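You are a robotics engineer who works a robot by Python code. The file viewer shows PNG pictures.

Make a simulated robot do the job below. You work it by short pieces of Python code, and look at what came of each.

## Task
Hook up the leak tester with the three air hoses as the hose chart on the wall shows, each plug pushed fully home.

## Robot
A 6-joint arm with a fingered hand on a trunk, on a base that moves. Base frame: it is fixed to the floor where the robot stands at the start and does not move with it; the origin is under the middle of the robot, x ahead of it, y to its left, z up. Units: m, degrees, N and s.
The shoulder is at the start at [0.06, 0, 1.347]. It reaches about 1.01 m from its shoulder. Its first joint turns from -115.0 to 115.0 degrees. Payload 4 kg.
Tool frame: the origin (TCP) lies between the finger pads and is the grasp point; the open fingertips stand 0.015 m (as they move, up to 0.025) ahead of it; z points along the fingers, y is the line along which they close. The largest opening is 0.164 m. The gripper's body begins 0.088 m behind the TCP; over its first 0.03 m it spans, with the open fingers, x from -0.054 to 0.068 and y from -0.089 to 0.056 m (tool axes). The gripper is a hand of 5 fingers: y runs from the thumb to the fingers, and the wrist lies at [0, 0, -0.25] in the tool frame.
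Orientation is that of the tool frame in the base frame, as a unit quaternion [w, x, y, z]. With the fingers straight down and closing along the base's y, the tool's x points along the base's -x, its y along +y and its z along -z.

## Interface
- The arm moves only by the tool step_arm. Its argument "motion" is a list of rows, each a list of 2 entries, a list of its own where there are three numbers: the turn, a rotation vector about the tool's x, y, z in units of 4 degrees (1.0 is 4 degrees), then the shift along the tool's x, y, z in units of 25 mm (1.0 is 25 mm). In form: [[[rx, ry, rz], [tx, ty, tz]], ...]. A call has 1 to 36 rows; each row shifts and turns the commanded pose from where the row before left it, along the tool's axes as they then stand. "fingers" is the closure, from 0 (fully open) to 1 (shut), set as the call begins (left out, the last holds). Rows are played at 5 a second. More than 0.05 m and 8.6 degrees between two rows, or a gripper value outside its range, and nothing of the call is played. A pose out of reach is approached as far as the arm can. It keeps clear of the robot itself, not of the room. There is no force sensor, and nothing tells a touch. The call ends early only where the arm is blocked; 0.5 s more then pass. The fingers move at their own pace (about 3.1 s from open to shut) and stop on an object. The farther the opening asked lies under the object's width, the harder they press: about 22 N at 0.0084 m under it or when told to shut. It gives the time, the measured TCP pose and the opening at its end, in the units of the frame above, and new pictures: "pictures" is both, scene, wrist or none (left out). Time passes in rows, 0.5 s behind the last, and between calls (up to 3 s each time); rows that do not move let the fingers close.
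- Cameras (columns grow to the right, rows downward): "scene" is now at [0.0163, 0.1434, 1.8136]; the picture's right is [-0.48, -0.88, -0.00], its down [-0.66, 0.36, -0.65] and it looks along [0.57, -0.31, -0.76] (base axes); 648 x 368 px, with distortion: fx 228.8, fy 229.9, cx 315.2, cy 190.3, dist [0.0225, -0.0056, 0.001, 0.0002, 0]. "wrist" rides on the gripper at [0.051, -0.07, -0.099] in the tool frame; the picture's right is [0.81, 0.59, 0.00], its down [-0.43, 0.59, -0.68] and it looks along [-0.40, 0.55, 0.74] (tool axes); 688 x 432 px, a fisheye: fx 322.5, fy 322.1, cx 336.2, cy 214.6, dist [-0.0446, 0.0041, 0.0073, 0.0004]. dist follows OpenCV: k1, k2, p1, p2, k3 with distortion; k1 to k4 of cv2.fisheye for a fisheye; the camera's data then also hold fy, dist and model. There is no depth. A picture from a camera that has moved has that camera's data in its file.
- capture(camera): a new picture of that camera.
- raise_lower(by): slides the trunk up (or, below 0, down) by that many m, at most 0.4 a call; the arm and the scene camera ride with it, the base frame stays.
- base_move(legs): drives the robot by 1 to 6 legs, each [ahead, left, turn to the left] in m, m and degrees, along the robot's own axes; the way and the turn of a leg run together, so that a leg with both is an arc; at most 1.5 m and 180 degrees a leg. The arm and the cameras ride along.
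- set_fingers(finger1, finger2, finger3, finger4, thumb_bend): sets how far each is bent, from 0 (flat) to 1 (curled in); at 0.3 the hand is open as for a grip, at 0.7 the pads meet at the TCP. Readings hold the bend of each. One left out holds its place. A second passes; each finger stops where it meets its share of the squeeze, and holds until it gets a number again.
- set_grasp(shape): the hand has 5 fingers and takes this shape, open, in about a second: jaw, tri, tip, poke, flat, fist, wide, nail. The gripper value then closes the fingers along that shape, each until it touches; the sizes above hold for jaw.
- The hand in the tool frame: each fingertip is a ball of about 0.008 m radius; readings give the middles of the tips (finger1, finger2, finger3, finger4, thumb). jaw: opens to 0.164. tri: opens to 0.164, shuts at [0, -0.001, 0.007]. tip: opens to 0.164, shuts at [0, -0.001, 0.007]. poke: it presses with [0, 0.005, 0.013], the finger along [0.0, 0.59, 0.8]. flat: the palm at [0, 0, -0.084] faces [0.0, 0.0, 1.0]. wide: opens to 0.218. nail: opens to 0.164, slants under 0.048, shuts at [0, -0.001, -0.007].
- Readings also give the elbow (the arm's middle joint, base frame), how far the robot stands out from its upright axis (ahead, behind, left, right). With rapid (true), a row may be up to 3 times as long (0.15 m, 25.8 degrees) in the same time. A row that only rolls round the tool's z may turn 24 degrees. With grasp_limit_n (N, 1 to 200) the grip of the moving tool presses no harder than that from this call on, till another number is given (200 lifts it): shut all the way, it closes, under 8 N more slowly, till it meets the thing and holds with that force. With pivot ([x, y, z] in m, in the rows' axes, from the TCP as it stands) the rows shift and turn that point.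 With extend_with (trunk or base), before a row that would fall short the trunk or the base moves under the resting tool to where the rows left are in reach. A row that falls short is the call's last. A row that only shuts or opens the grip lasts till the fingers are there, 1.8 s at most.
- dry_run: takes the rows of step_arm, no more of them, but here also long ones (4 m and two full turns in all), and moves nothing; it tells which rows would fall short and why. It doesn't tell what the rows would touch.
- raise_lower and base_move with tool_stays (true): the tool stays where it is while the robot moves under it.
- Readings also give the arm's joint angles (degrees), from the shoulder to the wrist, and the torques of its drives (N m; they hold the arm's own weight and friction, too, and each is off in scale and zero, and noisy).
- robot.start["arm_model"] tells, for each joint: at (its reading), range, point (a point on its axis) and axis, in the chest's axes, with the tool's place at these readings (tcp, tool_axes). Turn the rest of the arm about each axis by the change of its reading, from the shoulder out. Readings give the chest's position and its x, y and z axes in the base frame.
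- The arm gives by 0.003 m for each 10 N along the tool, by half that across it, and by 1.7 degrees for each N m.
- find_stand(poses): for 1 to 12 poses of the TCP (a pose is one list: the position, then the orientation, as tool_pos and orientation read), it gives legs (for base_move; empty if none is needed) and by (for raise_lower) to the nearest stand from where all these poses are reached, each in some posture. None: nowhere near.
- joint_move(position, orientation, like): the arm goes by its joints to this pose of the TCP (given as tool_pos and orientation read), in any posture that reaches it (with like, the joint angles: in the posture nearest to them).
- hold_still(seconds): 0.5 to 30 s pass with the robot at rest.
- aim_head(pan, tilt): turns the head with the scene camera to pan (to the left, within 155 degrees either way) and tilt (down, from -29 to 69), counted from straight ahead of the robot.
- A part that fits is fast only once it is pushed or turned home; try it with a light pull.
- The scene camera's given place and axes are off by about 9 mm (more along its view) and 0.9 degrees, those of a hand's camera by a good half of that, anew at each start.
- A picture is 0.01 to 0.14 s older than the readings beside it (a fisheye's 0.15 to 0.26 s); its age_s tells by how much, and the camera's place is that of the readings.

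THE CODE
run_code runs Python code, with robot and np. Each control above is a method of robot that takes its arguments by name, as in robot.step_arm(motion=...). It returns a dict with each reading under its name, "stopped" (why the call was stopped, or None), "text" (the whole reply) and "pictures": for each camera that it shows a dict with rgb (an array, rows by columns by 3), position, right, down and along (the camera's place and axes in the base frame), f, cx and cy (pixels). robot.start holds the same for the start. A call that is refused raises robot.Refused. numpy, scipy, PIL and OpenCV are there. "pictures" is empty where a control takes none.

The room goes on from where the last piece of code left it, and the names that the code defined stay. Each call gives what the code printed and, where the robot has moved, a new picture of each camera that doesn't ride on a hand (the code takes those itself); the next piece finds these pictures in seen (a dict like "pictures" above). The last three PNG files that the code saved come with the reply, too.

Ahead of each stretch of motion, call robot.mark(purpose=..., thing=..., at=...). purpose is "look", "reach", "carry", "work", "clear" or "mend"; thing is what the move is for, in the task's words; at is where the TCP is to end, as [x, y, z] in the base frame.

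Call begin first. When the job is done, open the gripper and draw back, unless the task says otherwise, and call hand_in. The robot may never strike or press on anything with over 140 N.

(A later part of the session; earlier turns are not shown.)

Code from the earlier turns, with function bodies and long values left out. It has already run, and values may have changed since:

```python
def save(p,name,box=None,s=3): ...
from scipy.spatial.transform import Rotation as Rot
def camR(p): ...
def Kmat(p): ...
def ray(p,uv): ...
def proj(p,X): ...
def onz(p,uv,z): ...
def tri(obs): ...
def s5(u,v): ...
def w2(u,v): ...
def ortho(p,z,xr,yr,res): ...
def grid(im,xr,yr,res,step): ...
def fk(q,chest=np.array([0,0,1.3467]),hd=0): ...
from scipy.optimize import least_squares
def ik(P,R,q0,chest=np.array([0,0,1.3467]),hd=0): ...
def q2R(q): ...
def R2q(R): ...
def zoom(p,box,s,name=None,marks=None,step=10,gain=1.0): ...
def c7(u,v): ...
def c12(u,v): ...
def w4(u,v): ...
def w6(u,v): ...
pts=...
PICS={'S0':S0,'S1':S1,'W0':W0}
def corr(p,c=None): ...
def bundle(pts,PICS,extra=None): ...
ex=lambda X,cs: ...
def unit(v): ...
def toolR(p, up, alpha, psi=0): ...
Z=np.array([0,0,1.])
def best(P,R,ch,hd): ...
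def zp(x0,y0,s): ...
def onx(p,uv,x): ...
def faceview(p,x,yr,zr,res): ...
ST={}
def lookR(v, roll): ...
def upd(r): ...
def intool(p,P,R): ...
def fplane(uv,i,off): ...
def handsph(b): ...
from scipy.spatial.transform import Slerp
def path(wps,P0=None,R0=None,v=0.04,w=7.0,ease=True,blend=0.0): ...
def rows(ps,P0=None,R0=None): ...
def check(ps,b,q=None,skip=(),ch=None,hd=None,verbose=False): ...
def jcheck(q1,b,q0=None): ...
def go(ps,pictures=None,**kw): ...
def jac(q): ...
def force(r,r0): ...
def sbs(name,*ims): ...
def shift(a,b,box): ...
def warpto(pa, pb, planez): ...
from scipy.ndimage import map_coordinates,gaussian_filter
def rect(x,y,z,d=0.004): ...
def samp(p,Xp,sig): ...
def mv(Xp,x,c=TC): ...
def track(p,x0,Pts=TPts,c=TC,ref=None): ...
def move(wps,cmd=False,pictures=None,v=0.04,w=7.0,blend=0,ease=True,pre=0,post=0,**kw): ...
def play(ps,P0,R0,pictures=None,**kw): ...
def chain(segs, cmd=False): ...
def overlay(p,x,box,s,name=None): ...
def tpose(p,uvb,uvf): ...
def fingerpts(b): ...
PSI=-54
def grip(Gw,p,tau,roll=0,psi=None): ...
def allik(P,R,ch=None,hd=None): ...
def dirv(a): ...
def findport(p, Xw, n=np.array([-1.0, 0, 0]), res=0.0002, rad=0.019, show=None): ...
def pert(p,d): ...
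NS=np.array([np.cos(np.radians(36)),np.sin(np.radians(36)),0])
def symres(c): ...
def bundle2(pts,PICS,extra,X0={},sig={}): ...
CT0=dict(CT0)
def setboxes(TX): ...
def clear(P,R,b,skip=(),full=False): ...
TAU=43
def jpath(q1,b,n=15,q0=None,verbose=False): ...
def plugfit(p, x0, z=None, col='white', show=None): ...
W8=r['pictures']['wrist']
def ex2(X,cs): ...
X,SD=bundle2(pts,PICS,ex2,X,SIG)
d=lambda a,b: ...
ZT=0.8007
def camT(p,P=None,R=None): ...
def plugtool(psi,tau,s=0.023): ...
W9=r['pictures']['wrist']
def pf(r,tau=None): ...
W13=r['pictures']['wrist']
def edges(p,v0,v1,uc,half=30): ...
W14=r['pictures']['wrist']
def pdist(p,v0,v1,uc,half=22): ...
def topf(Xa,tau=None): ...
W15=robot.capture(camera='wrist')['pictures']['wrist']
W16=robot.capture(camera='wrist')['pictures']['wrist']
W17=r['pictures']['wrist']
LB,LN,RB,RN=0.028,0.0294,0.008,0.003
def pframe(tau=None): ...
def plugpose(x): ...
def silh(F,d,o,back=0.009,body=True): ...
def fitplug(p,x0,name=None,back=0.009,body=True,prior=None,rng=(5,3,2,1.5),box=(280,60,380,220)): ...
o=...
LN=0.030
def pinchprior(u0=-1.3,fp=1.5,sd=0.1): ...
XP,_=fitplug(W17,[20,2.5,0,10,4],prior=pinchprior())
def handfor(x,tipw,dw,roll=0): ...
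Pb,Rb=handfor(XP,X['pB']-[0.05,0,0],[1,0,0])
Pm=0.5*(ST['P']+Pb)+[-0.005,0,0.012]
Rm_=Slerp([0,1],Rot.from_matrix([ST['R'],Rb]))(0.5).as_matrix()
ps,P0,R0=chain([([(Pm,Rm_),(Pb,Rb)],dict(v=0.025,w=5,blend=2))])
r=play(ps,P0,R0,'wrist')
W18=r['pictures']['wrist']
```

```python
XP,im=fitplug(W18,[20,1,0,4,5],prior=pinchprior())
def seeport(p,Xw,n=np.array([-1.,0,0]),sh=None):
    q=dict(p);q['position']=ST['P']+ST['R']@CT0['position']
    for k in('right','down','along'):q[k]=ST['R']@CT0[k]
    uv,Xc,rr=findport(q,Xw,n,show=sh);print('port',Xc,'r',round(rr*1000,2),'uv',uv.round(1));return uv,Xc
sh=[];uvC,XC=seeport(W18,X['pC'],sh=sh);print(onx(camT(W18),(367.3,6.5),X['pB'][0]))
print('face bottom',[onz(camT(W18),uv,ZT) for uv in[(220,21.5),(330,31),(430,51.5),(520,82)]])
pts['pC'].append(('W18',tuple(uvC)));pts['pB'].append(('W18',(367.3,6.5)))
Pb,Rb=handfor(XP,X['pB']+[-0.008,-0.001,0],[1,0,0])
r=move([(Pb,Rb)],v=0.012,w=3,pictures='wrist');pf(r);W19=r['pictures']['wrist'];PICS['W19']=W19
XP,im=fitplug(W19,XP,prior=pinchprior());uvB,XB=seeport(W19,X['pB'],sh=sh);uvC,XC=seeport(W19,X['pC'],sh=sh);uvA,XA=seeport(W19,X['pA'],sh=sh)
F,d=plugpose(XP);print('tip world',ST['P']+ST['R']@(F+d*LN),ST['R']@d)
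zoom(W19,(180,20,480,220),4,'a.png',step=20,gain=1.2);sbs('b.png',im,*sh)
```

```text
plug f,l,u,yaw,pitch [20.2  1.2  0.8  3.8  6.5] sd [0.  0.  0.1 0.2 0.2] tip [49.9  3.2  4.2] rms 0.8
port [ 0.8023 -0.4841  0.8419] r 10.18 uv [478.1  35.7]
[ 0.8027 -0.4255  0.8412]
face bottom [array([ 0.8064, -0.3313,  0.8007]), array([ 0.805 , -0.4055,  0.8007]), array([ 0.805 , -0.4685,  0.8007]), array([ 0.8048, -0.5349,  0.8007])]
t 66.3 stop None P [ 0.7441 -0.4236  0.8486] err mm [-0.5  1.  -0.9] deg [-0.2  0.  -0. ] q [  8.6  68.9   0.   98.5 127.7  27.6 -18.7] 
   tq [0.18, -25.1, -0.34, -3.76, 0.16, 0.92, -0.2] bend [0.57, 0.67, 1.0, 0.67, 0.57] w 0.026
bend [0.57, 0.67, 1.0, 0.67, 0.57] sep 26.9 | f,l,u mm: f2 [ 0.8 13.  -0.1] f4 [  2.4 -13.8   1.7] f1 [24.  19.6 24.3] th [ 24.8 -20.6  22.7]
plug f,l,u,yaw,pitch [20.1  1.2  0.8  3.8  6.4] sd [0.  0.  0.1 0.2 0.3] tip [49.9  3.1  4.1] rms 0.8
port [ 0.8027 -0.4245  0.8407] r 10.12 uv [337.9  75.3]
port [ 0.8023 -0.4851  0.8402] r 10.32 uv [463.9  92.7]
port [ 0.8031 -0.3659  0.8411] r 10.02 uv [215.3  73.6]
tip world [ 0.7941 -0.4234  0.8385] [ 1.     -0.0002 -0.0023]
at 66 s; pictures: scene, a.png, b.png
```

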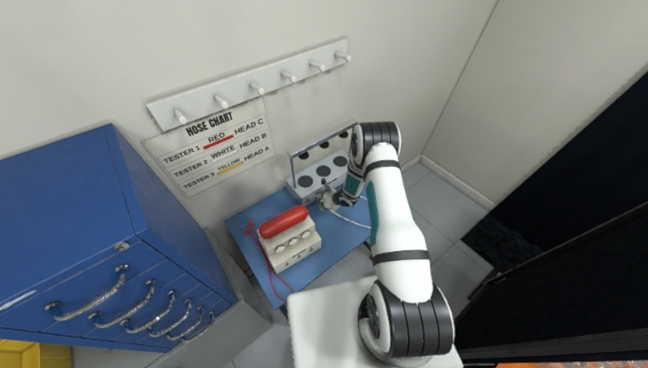

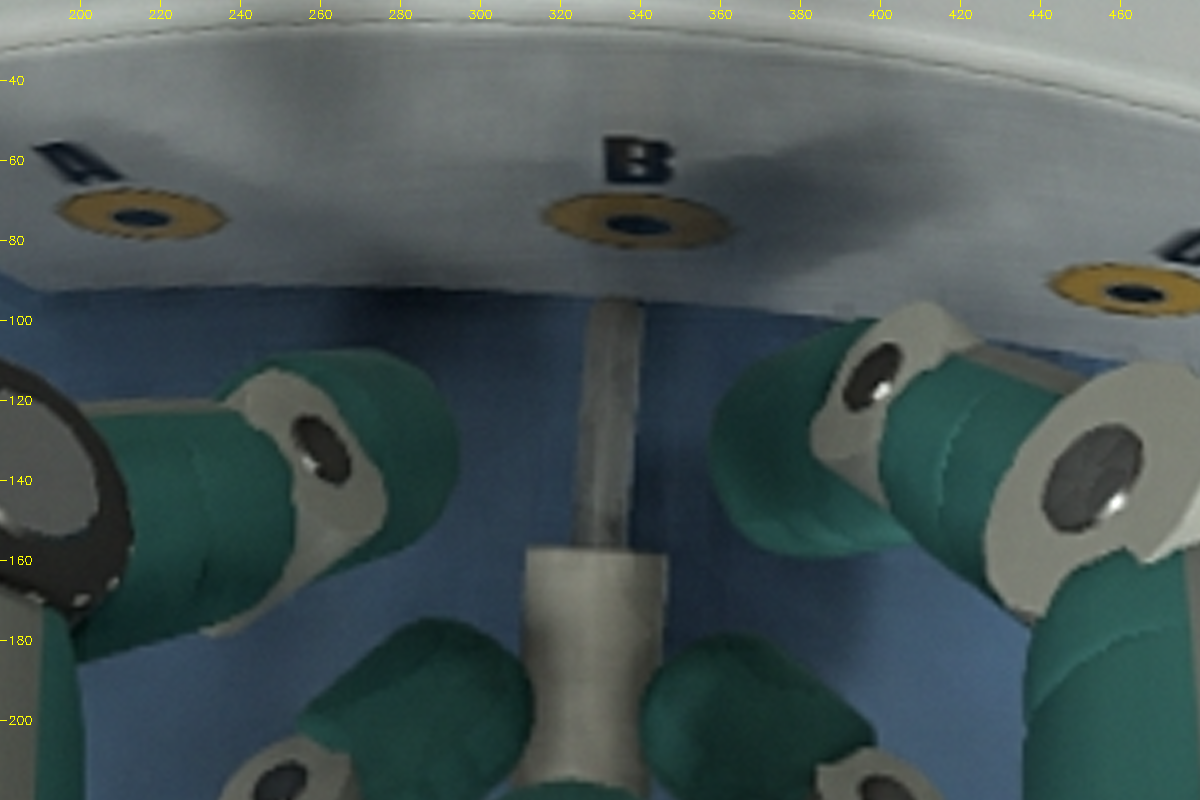

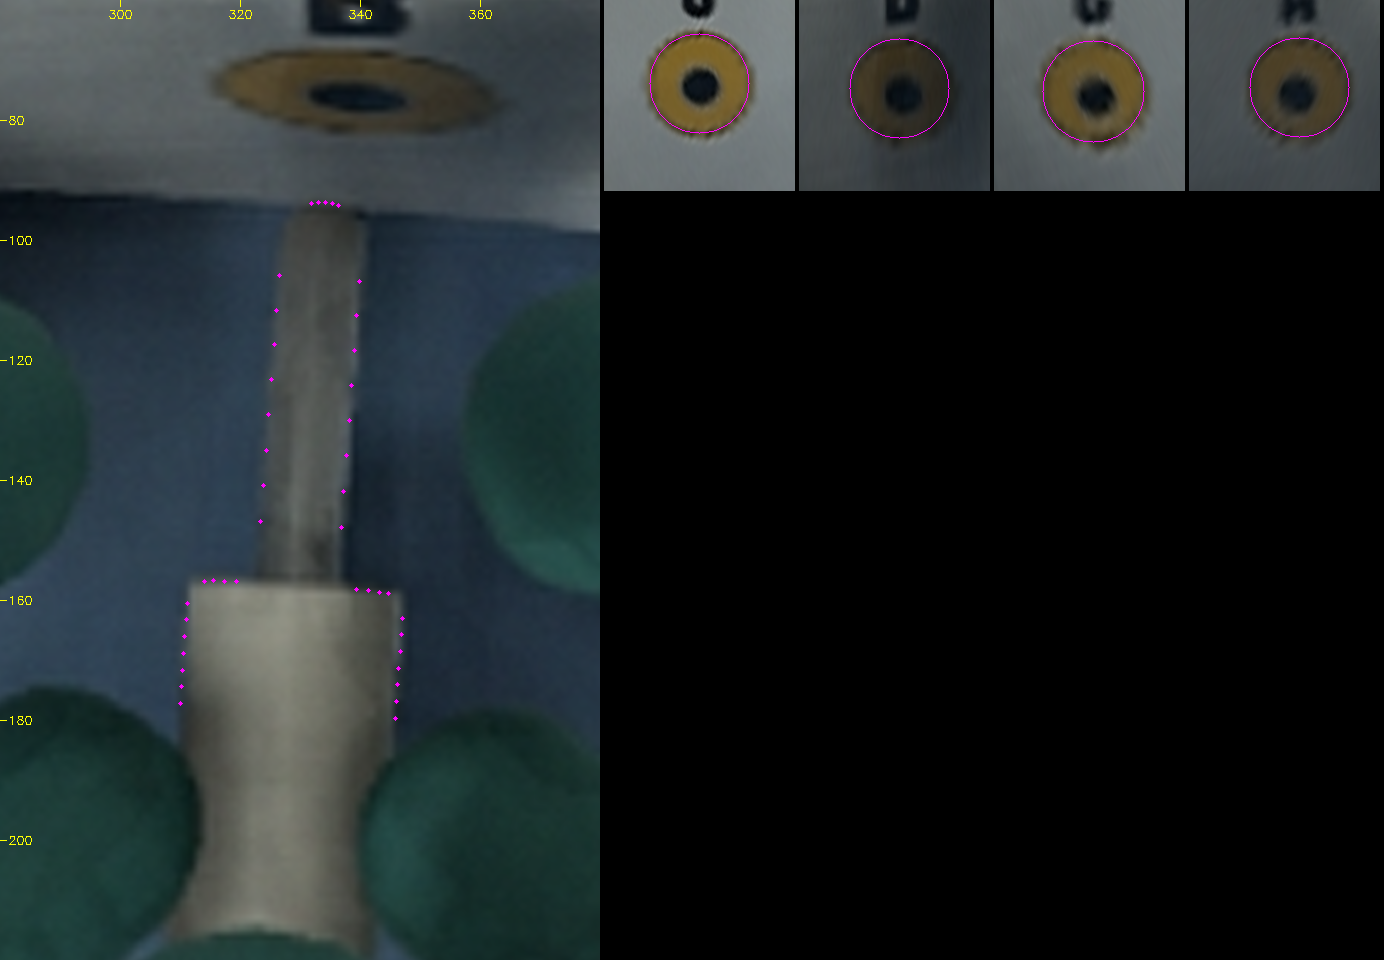

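```python
rb0=r
tipw=np.array([0.803,-0.4247,0.8397])
P1_,R1_=handfor(XP,tipw-[0.004,0,0],[1,0,0]);P2_,_=handfor(XP,tipw+[0.007,0,0],[1,0,0])
robot.mark(purpose='work',thing='plug of the white hose into head B',at=P2_.tolist())
r=move([(P1_,R1_),(P2_,R1_)],v=0.003,pictures='wrist');pf(r);print(force(r,rb0));W20=r['pictures']['wrist']
F,d=plugpose(XP)
zoom(W20,(230,50,430,230),6,'a.png',step=20,gain=1.4,marks=proj(corr(CT0),silh(F,d,corr(CT0)['position'])[0]));None
```

```text
t 67.9 stop None P [ 0.7607 -0.4258  0.8497] err mm [ 0.8 -0.9  0. ] deg [-0.2  0.1 -0. ] q [  7.7  69.4   0.   96.  125.7  26.2 -15.4] 
   tq [0.0, -24.84, -0.27, -4.33, 0.19, 0.79, -0.18] bend [0.57, 0.67, 1.0, 0.67, 0.57] w 0.026
bend [0.57, 0.67, 1.0, 0.67, 0.57] sep 26.9 | f,l,u mm: f2 [ 0.8 13.  -0.1] f4 [  2.4 -13.8   1.7] f1 [24.  19.6 24.3] th [ 24.8 -20.6  22.7]
[ 1.9 -0.7 -2.4]
at 68 s; pictures: scene, a.png
```

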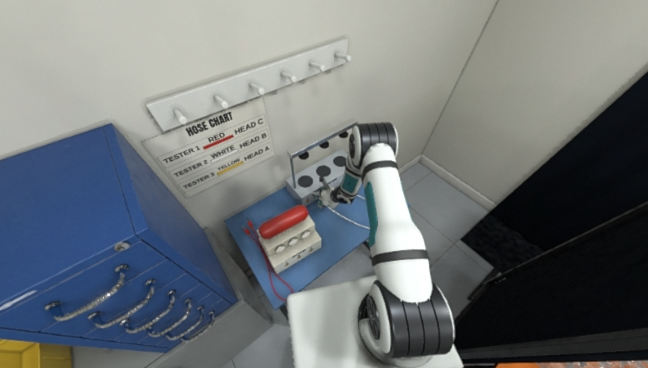

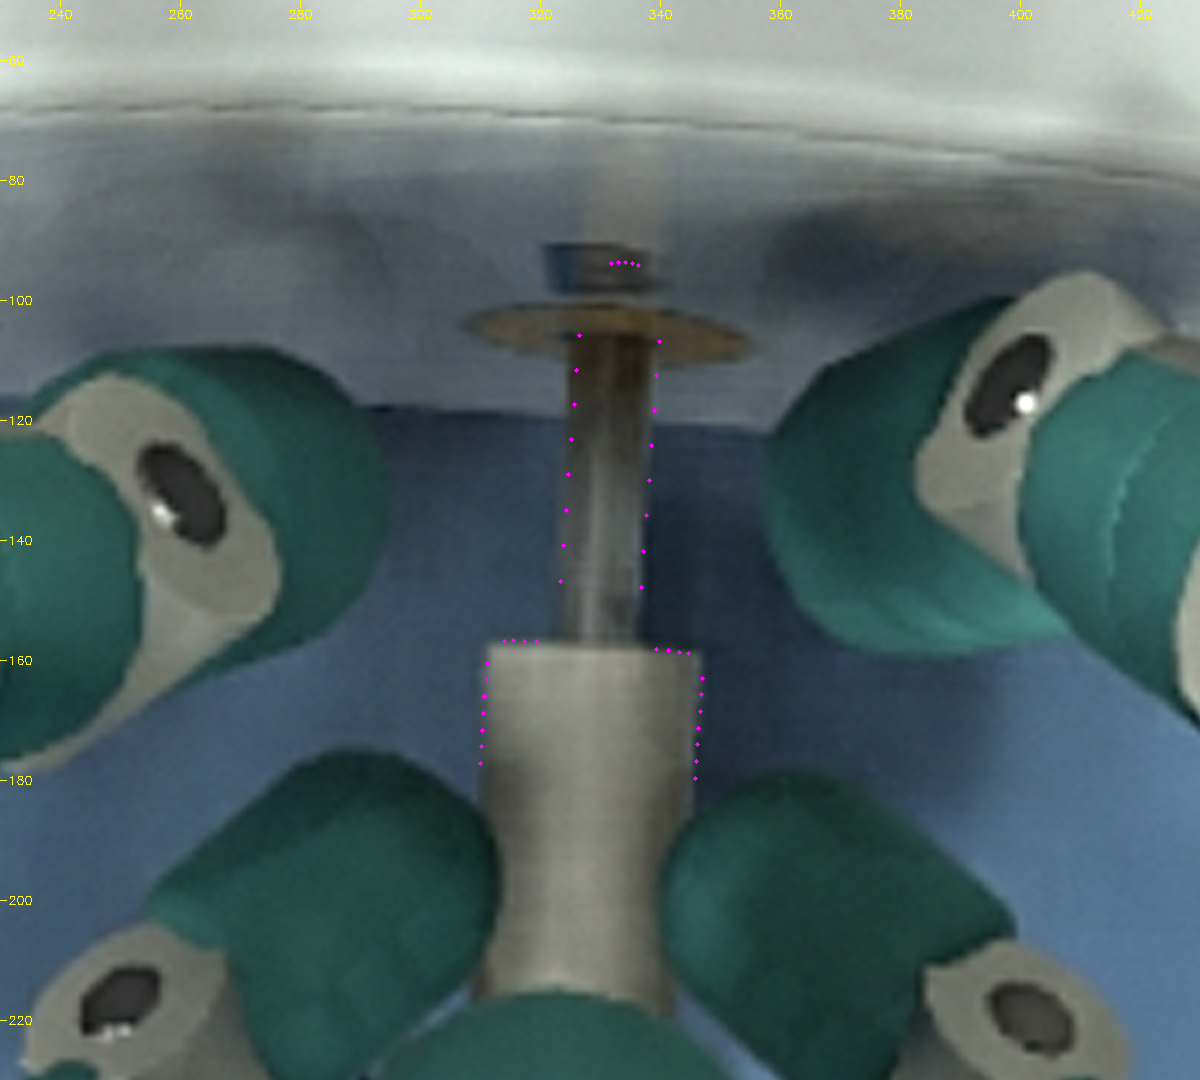

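```python
rb1=r
r=upd(robot.set_fingers(finger1=0.635,thumb_bend=0.635));pf(r)
r=move([(ST['Pc']+[0.014,0,0],ST['Rc'])],cmd=True,v=0.003,pictures='wrist');pf(r);print(force(r,rb1));W21=r['pictures']['wrist']
zoom(W21,(230,50,430,230),6,'a.png',step=20,gain=1.4,marks=proj(corr(CT0),silh(F,d,corr(CT0)['position'])[0]));None
```

```text
bend [0.59, 0.67, 1.0, 0.67, 0.63] sep 25.8 | f,l,u mm: f2 [ 0.8 13.  -0.1] f4 [  0.8 -12.9  -0.4] f1 [21.4 16.7 18.8] th [ 16.4 -13.4  16.7]
t 70.5 stop None P [ 0.772  -0.4252  0.8511] err mm [-1.9 -0.3  1.4] deg [ 0.4  0.4 -0.2] q [  7.1  70.    0.   93.7 122.5  25.  -11.1] 
   tq [-1.15, -25.63, -0.3, -7.11, 0.28, 1.37, -0.17] bend [0.63, 0.68, 1.0, 0.66, 0.63] w 0.0115
bend [0.63, 0.68, 1.0, 0.66, 0.63] sep 26.3 | f,l,u mm: f2 [ 0.9 12.1  0.3] f4 [ -0.8 -14.   -2.9] f1 [16.1 13.1 16.7] th [ 16.4 -13.4  16.7]
[ 6.9 -0.9 -3.8]
at 70 s; pictures: scene, a.png
```

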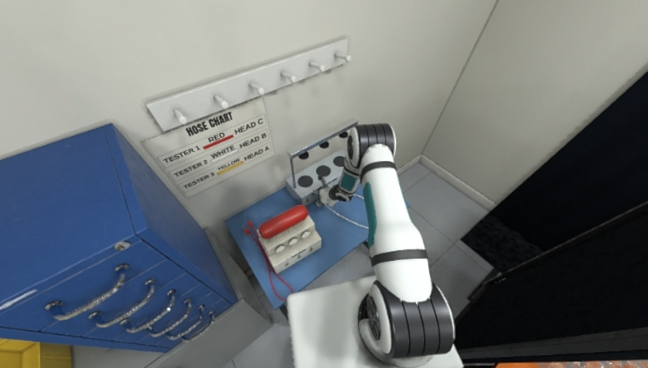

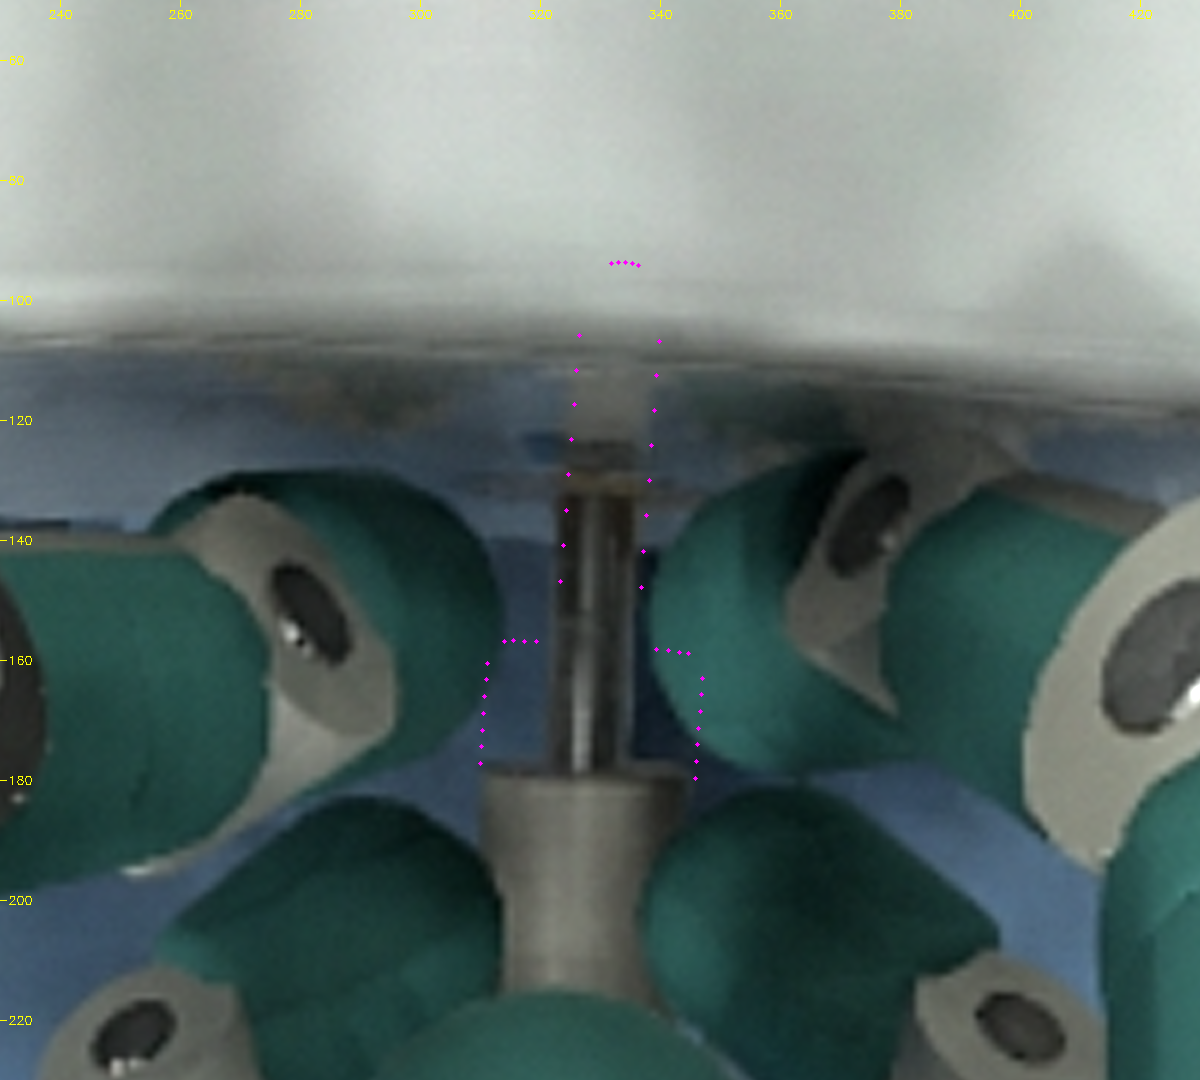

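```python
W21b=robot.capture(camera='wrist')['pictures']['wrist']
sbs('a.png',zoom(W20,(295,95,365,225),9,step=10,gain=1.8),zoom(W21b,(295,95,365,225),9,step=10,gain=1.8))
C=corr(CT0)
for pit in(6.4,14):
    Fh,dh=plugpose([9.5,0.3,-2,3,pit]);print(pit,proj(C,silh(Fh,dh,C['position'])[0][[0,7,10,19,26,29]]).round(1))
print(proj(camT(W21),np.array([[0.803,-0.4247,0.8397],[0.803,-0.4247,0.8427],[0.803,-0.4247,0.801]])))
```

```text
6.4 [[309.4 184.9]
 [317.4 182.3]
 [312.1 181.9]
 [344.8 186.8]
 [337.1 183.3]
 [342.4 183.5]]
14 [[309.4 185.1]
 [317.3 184.4]
 [312.1 183.3]
 [344.8 186.9]
 [337.  185.4]
 [342.4 184.8]]
[[330.4313 134.4005]
 [330.2615 133.5626]
 [332.1285 142.7944]]
at 70 s; pictures: a.png
```

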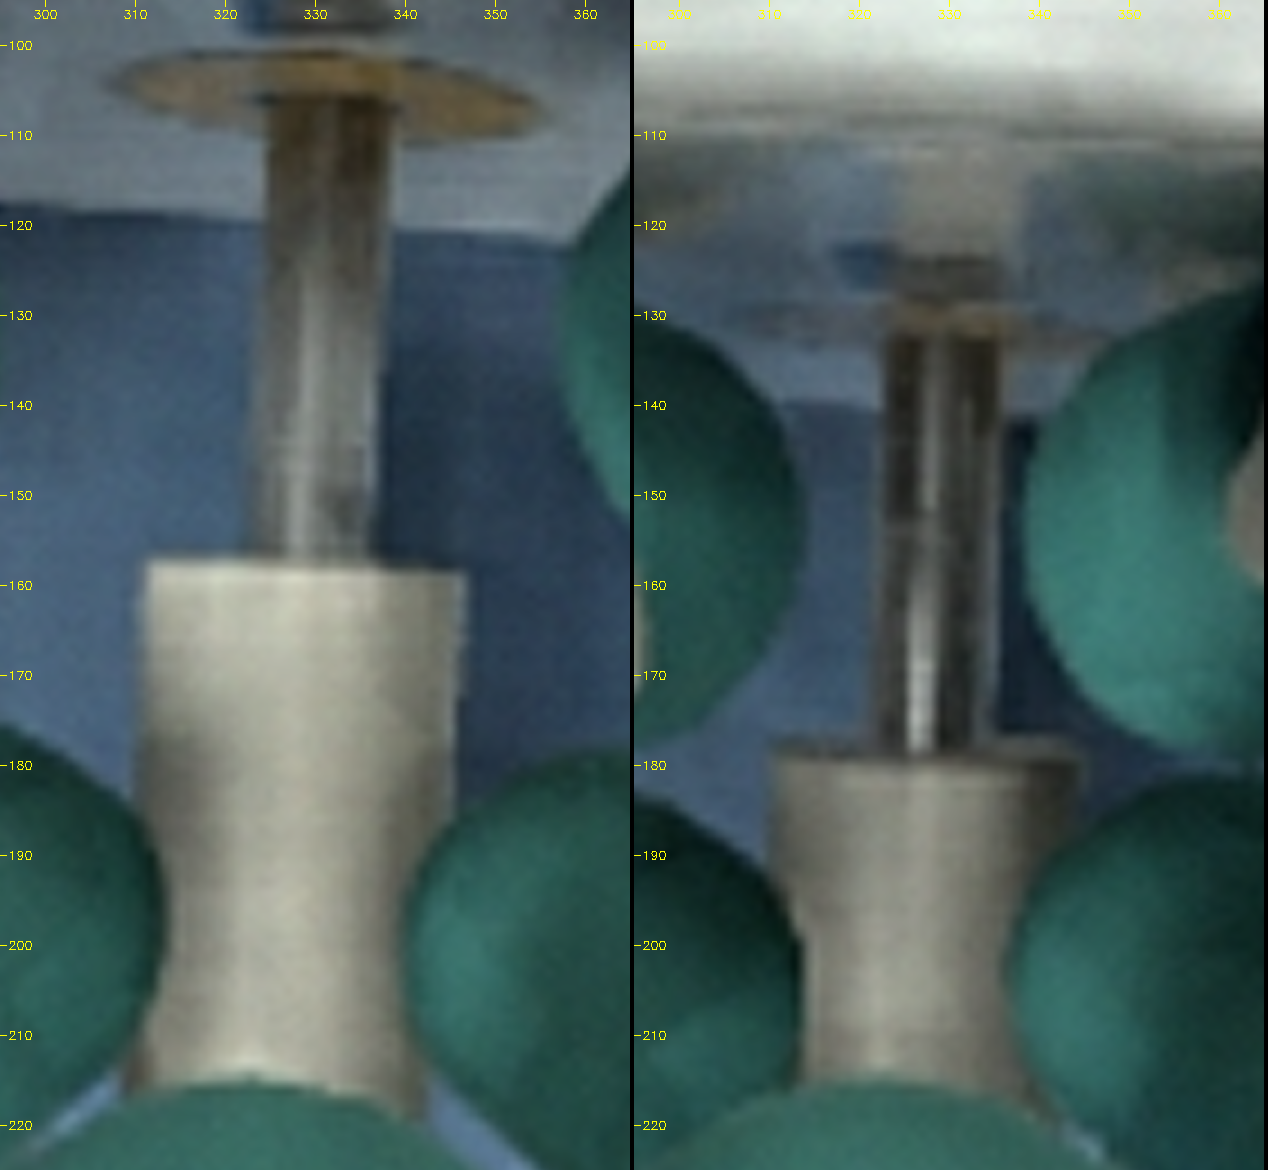

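```python
robot.mark(purpose='work',thing='plug of the white hose into head B (shift the grip behind its shoulder)',at=(ST['P']-[0.027,0,0.003]).tolist())
r=upd(robot.set_fingers(finger2=0.635,finger4=0.635));pf(r);print(r['tool_pos'],r['joint torques'])
W22=robot.capture(camera='wrist')['pictures']['wrist']
zoom(W22,(250,90,410,240),7,'a.png',step=20,gain=1.6);None
```

```text
bend [0.63, 0.64, 1.0, 0.63, 0.63] sep 38.6 | f,l,u mm: f2 [-2.  19.2 -0.5] f4 [ -2.2 -19.3  -3.1] f1 [16.3 13.  15.9] th [ 16.4 -13.4  16.7]
[0.7726, -0.4268, 0.8498] [-1.12, -26.76, -0.3, -6.88, 0.24, 1.5, -0.24]
at 72 s; pictures: scene, a.png
```

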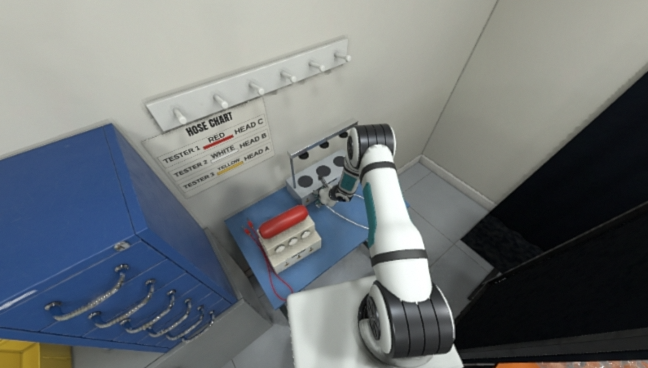

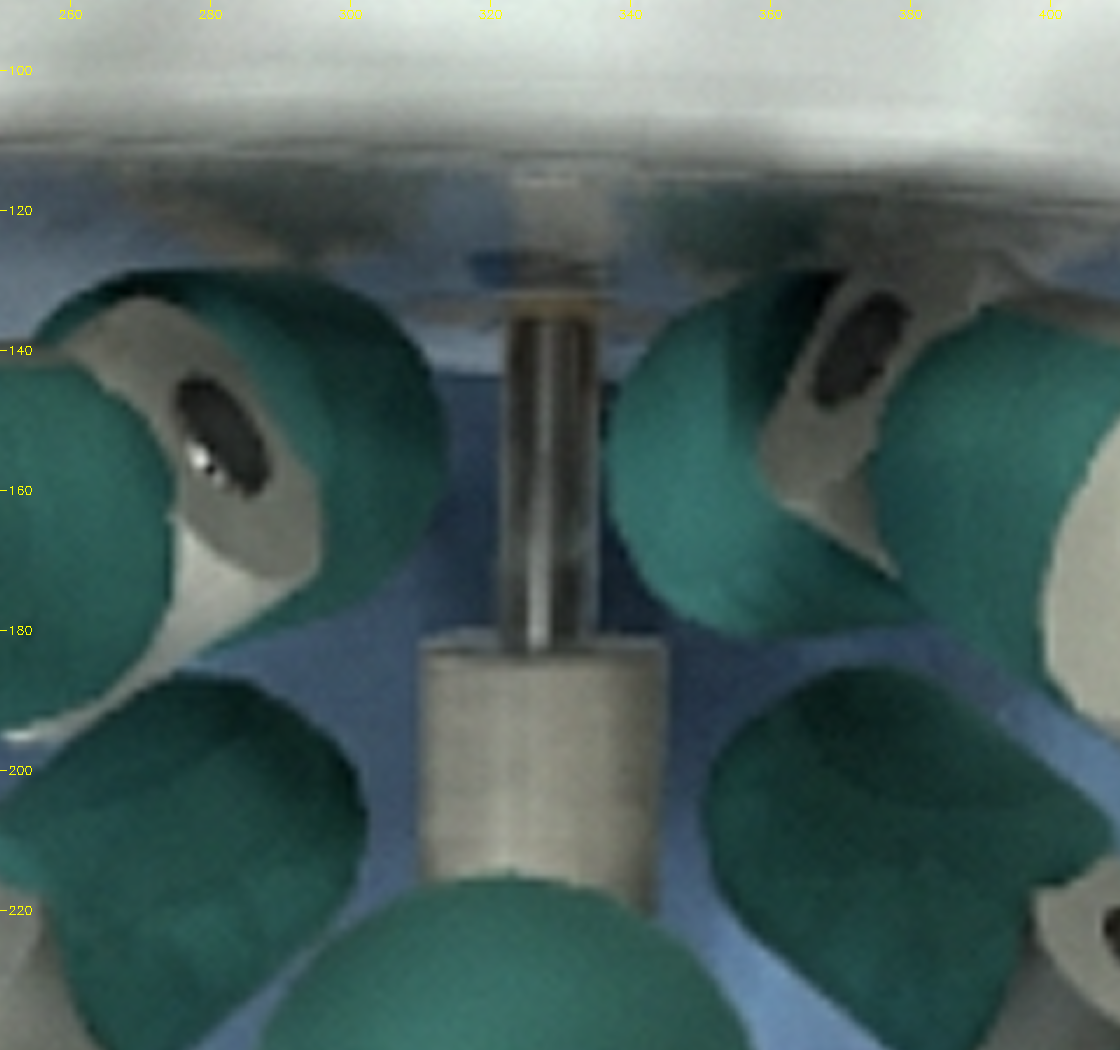

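```python
SB=np.array([0.803,-0.4247,0.8397])
Gs=SB+[-(0.0207+0.028+0.0085),0,-0.003];Ps,Rs=grip(Gs,[1,0,0],TAU)
r=move([(ST['Pc']+[-0.008,0,0],ST['Rc']),(Ps,Rs)],cmd=True,v=0.009,w=2.5,pictures='wrist');pf(r);W23=r['pictures']['wrist']
W=camT(W23);M=np.array([SB,SB-[.0207,0,0],SB-[.0487,0,0],SB-[.0207,.008,0],SB-[.0207,-.008,0],SB-[.0487,.008,0],SB-[.0487,-.008,0]])
zoom(W23,(250,60,410,240),6,'a.png',step=20,gain=1.5,marks=proj(W,M));None
```

```text
t 72.8 stop None P [ 0.7458 -0.4261  0.8475] err mm [ 0.9 -1.4  2.3] deg [0.2 0.4 0.1] q [  9.1  70.9   0.  100.1 138.5  35.5 -27. ] 
   tq [0.06, -23.82, -0.36, -4.01, 0.16, 1.0, -0.21] bend [0.59, 0.63, 1.0, 0.63, 0.63] w 0.013
bend [0.59, 0.63, 1.0, 0.63, 0.63] sep 41.5 | f,l,u mm: f2 [-2.2 21.3 -1.7] f4 [ -1.6 -20.2  -1.9] f1 [24.6 14.2 20. ] th [ 15.9 -13.   16.7]
at 73 s; pictures: scene, a.png
```

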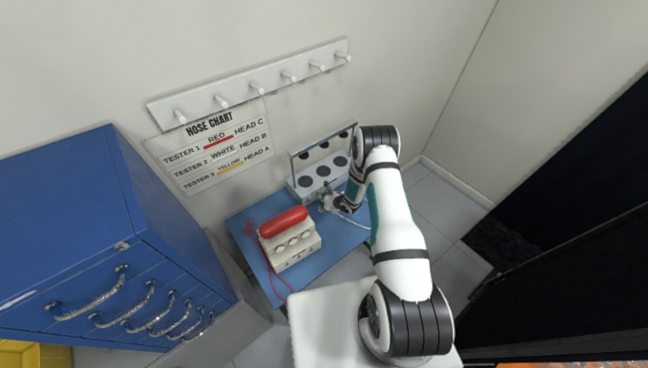

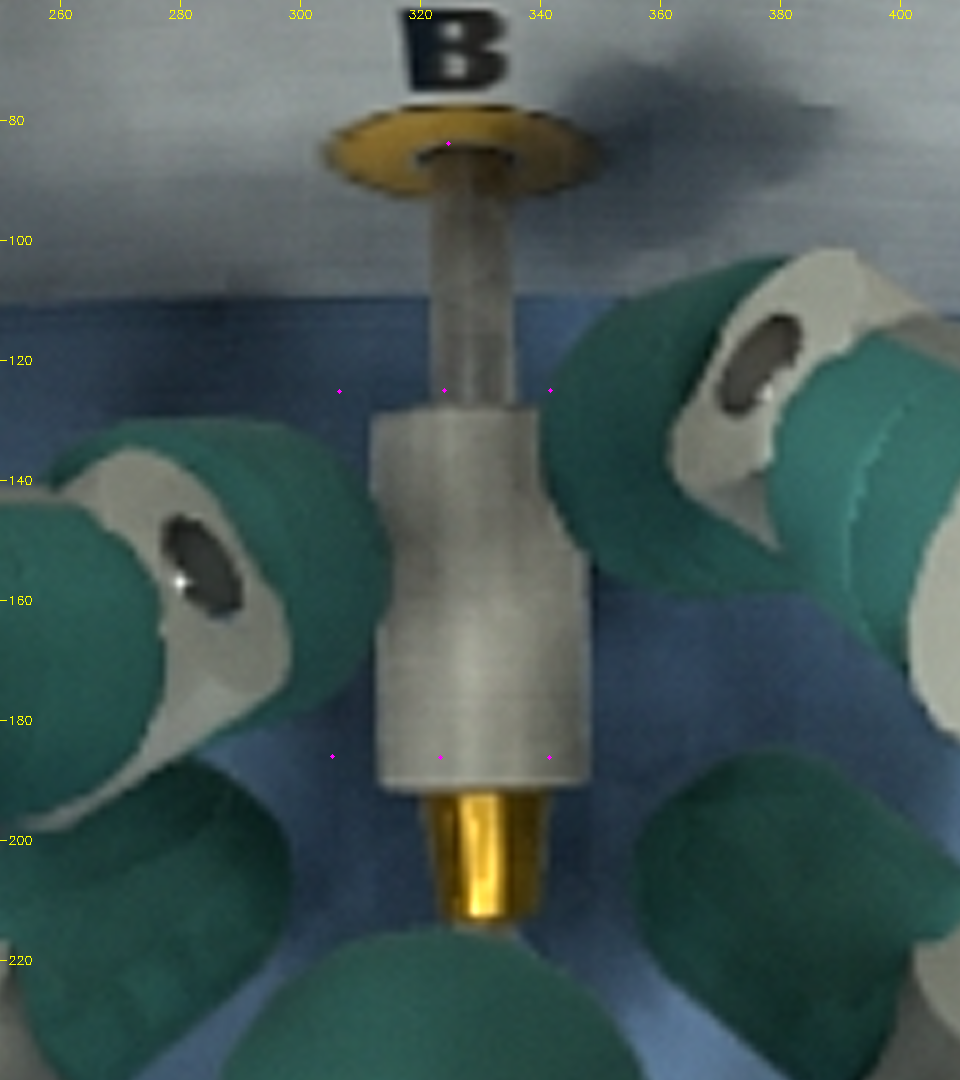

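```python
r=move([(ST['Pc']+[-0.001,-0.0015,-0.004],ST['Rc'])],cmd=True,v=0.004,grasp_limit_n=200)
r=upd(robot.set_fingers(finger1=0.64,finger2=0.692,finger4=0.692));pf(r);rb2=r
Wa=robot.capture(camera='wrist')['pictures']['wrist']
robot.mark(purpose='work',thing='plug of the white hose into head B',at=(ST['Pc']+[0.012,0,0]).tolist())
r=move([(ST['Pc']+[0.012,0,0.001],ST['Rc'])],cmd=True,v=0.003,pictures='wrist');pf(r);print(force(r,rb2));W24=r['pictures']['wrist']
sbs('a.png',zoom(Wa,(270,70,390,240),6,step=20,gain=1.5),zoom(W24,(270,70,390,240),6,step=20,gain=1.5))
```

```text
t 73.6 stop None P [ 0.7438 -0.4263  0.8423] err mm [-0.1 -0.1  1.1] deg [0.2 0.4 0.1] q [  9.2  71.6   0.   99.6 138.5  35.7 -27.1] 
   tq [-0.24, -23.96, -0.26, -3.85, 0.18, 0.94, -0.22] bend [0.59, 0.63, 1.0, 0.63, 0.63] w 0.013
bend [0.64, 0.68, 1.0, 0.68, 0.63] sep 21.7 | f,l,u mm: f2 [ 1.6 10.2  0.1] f4 [  1.  -11.4   0.5] f1 [15.3 11.8 15.8] th [ 15.9 -13.   16.7]
t 76.8 stop None P [ 0.7539 -0.4254  0.8434] err mm [-2.   0.8  1.2] deg [0.4 0.4 0. ] q [  8.5  71.9   0.   98.1 138.2  34.7 -25.6] 
   tq [-1.44, -26.5, -0.36, -5.93, 0.07, 1.93, -0.21] bend [0.64, 0.7, 1.0, 0.66, 0.63] w 0.0101
bend [0.64, 0.7, 1.0, 0.66, 0.63] sep 26.5 | f,l,u mm: f2 [3.3 9.7 3.1] f4 [  8.4 -16.2   5.7] f1 [15.3 11.8 15.8] th [ 15.9 -13.   16.7]
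[ 5.2 -0.1 -0.6]
at 77 s; pictures: scene, a.png
```

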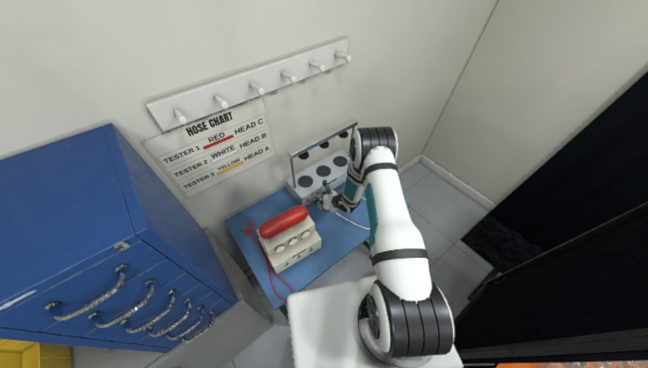

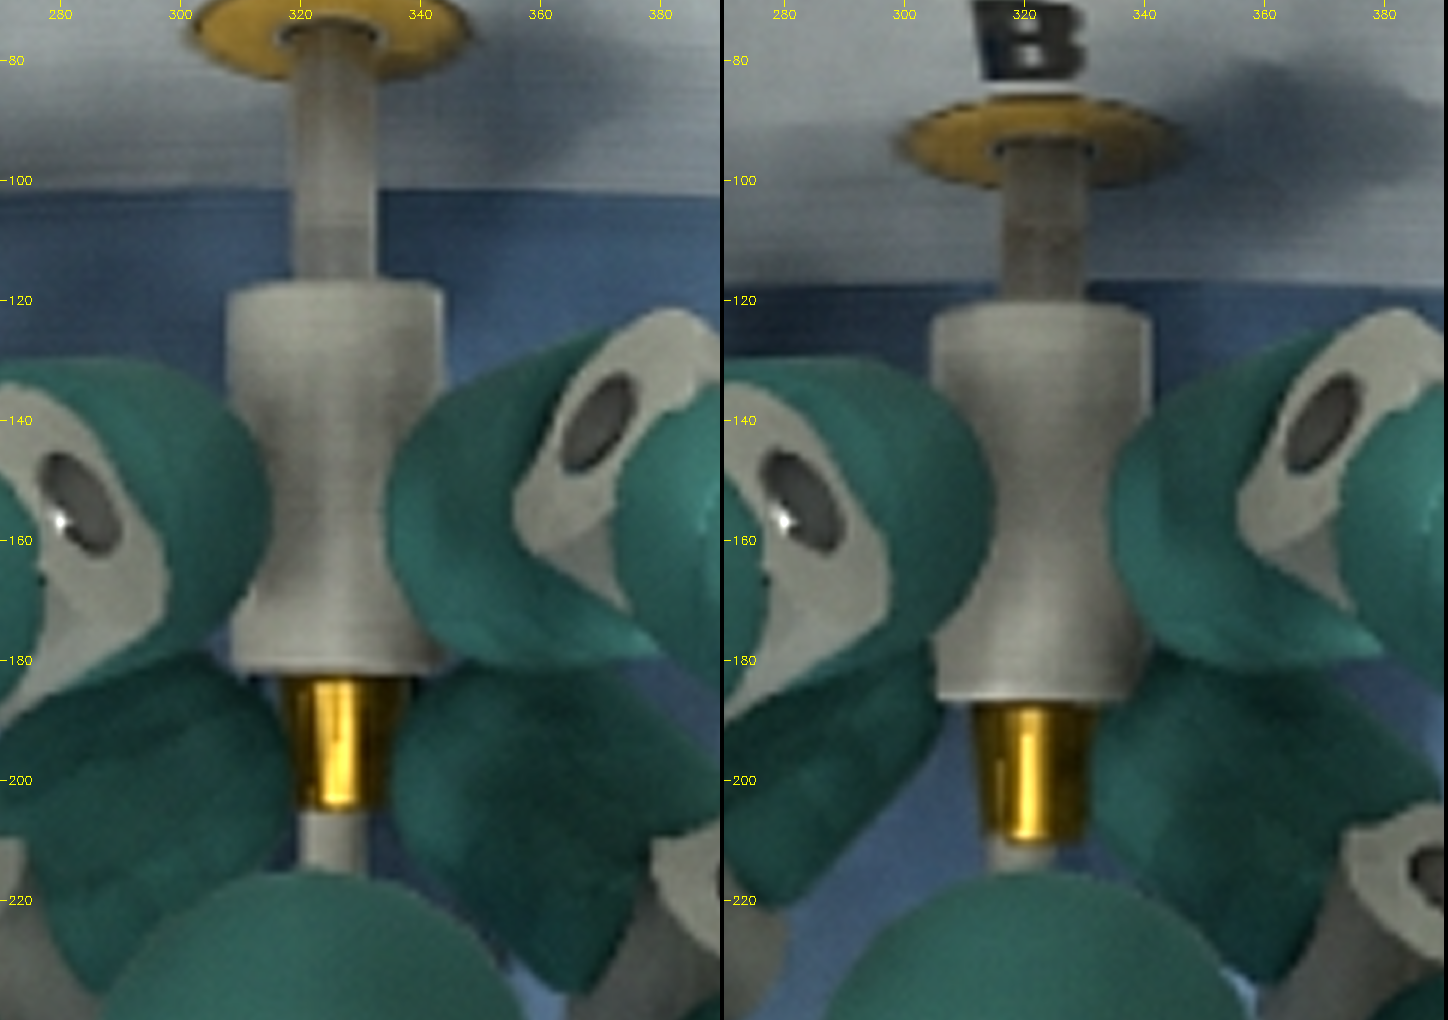

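```python
r=move([(ST['Pc']+[-0.004,0.0008,0],ST['Rc'])],cmd=True,v=0.004)
r=upd(robot.set_fingers(finger2=0.69,finger4=0.69));pf(r);rb3=r
Wa=robot.capture(camera='wrist')['pictures']['wrist']
zoom(Wa,(260,70,400,240),6,'a.png',step=20,gain=1.5);None
```

```text
t 77.7 stop None P [ 0.7522 -0.4254  0.8432] err mm [0.3 0.  1. ] deg [0.4 0.3 0.2] q [  8.8  71.8   0.   98.6 138.3  35.3 -26.1] 
   tq [0.38, -25.1, -0.36, -4.1, 0.3, 0.86, -0.13] bend [0.64, 0.68, 1.0, 0.67, 0.63] w 0.0101
bend [0.64, 0.68, 1.0, 0.69, 0.63] sep 21.2 | f,l,u mm: f2 [-0.1 10.   0.1] f4 [  2.9 -10.7   3.1] f1 [15.3 11.8 15.8] th [ 12.9 -10.4  16.2]
at 79 s; pictures: scene, a.png
```

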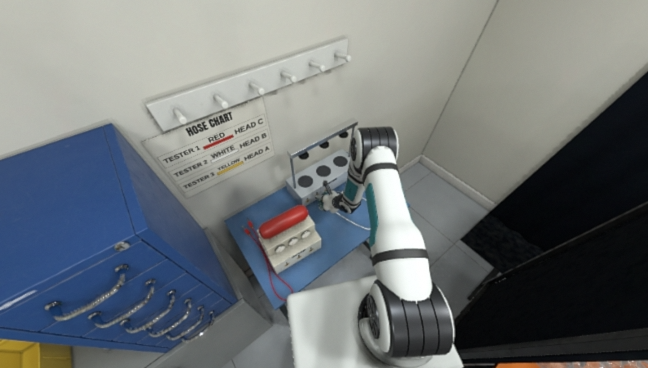

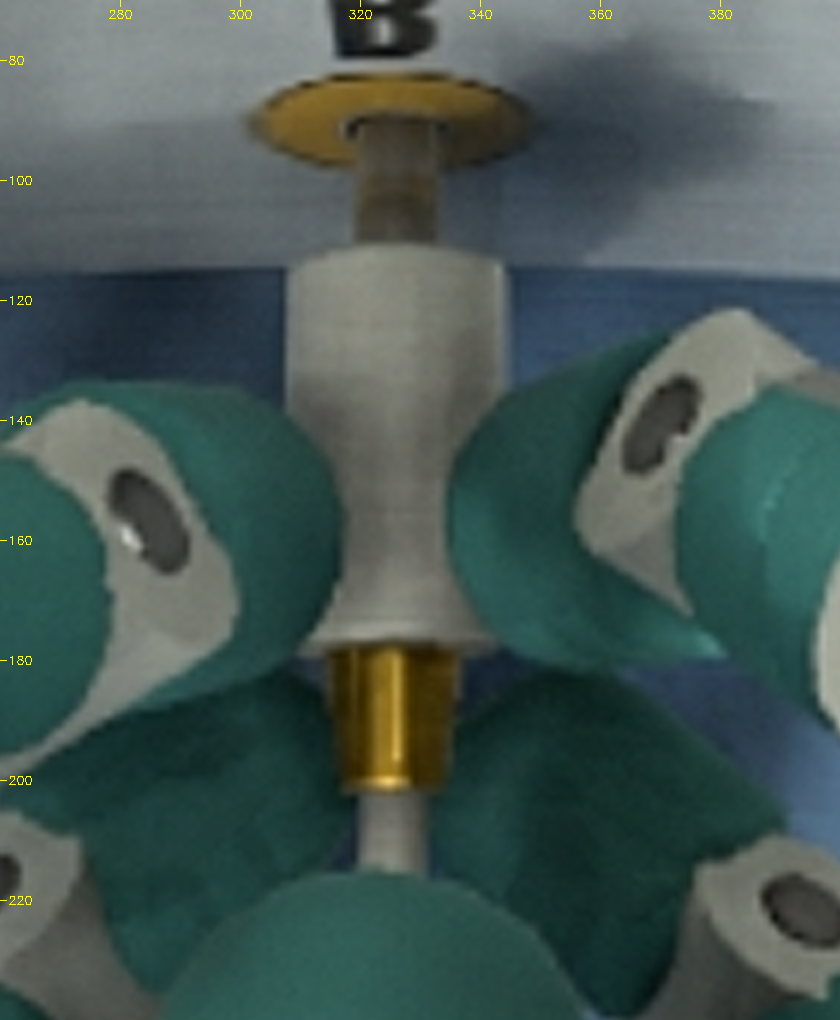

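```python
robot.mark(purpose='work',thing='plug of the white hose into head B',at=(ST['Pc']+[0.015,0,0]).tolist())
r=move([(ST['Pc']+[0.015,0.0003,0.001],ST['Rc'])],cmd=True,v=0.003,pictures='wrist');pf(r);print(force(r,rb3));W25=r['pictures']['wrist']
zoom(W25,(260,70,400,240),6,'a.png',step=20,gain=1.5);None
```

```text
t 80.9 stop None P [ 0.7603 -0.425   0.8421] err mm [-6.6  0.1 -1.1] deg [0.4 0.8 0.1] q [  7.9  72.2   0.   96.8 137.5  33.5 -24.2] 
   tq [-1.78, -32.06, -0.26, -11.57, 0.76, 3.29, -0.11] bend [0.64, 0.66, 1.0, 0.69, 0.63] w 0.0115
bend [0.64, 0.66, 1.0, 0.69, 0.63] sep 24.4 | f,l,u mm: f2 [ 5.5 15.4  3.6] f4 [-0.6 -7.8 -0.3] f1 [16.6 13.2 14.8] th [ 17.6 -13.5  17.1]
[14.2 -2.3 -0.3]
at 81 s; pictures: scene, a.png
```

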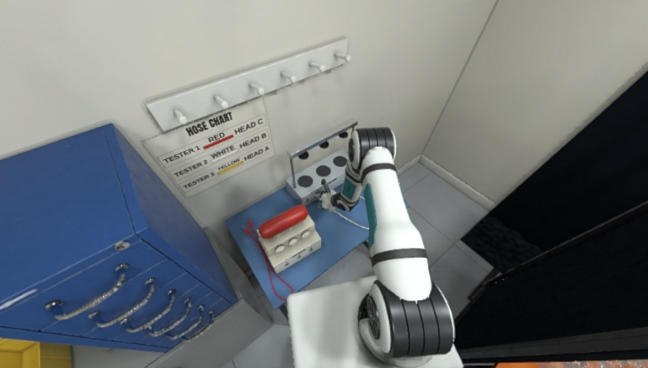

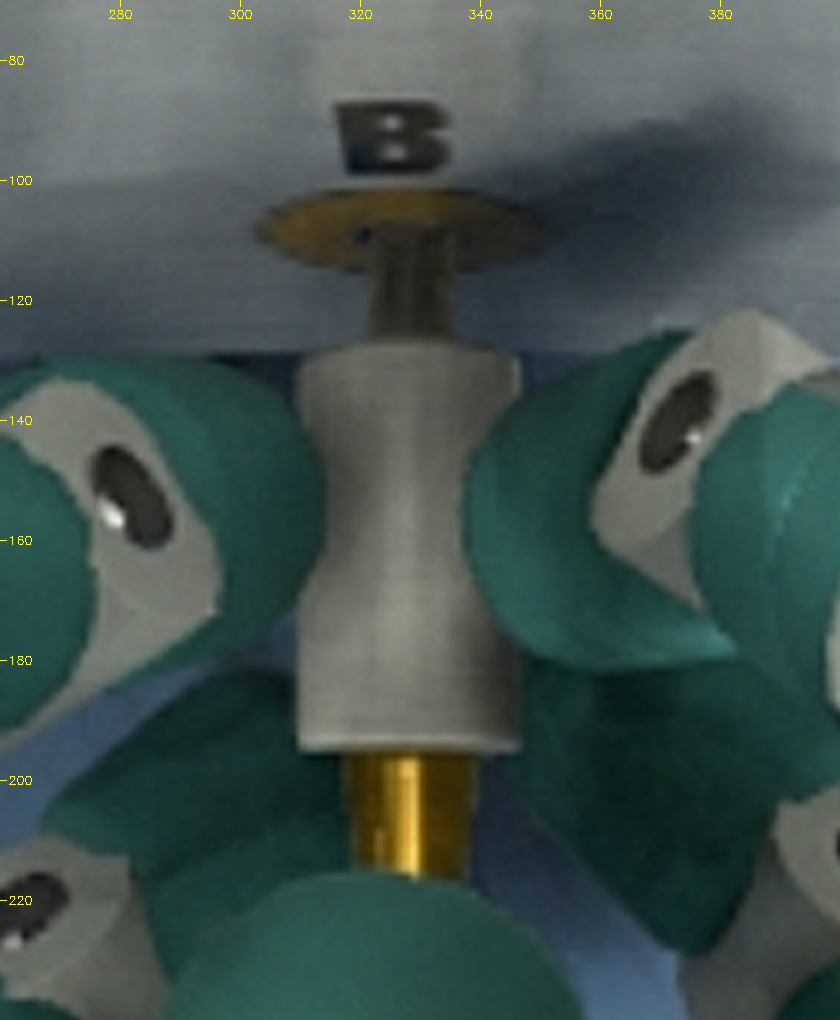

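```python
robot.mark(purpose='work',thing='plug of the white hose into head B (seat the tips behind its shoulder)',at=[0.7545,-0.425,0.847])
r=move([(np.array([0.7575,-0.4252,0.8435]),ST['Rc']),(np.array([0.7545,-0.4252,0.8465]),ST['Rc'])],cmd=True,v=0.004,pictures='wrist');pf(r);Wb=r['pictures']['wrist']
r=upd(robot.set_fingers(finger2=0.705,finger4=0.705));pf(r);rb3=r
Wa=robot.capture(camera='wrist')['pictures']['wrist']
sbs('a.png',zoom(Wb,(270,70,390,240),6,step=20,gain=1.5),zoom(Wa,(270,70,390,240),6,step=20,gain=1.5))
```

```text
t 82.4 stop None P [ 0.755  -0.4254  0.8477] err mm [ 0.5 -0.2  1.2] deg [0.2 0.1 0.1] q [  8.5  71.2   0.   98.7 138.2  35.  -25.7] 
   tq [0.14, -25.61, -0.41, -3.63, 0.05, 1.34, -0.17] bend [0.64, 0.69, 1.0, 0.67, 0.63] w 0.0103
bend [0.64, 0.69, 1.0, 0.67, 0.63] sep 25.1 | f,l,u mm: f2 [-1.2  8.6 -0.4] f4 [  6.1 -14.8   5.1] f1 [15.4 12.3 14.4] th [ 17.6 -13.5  17.1]
bend [0.64, 0.68, 1.0, 0.67, 0.63] sep 21.0 | f,l,u mm: f2 [ 4.6 11.   2.6] f4 [-0.3 -8.4 -3.9] f1 [15.4 12.3 14.4] th [ 17.6 -13.5  17.1]
at 83 s; pictures: scene, a.png
```

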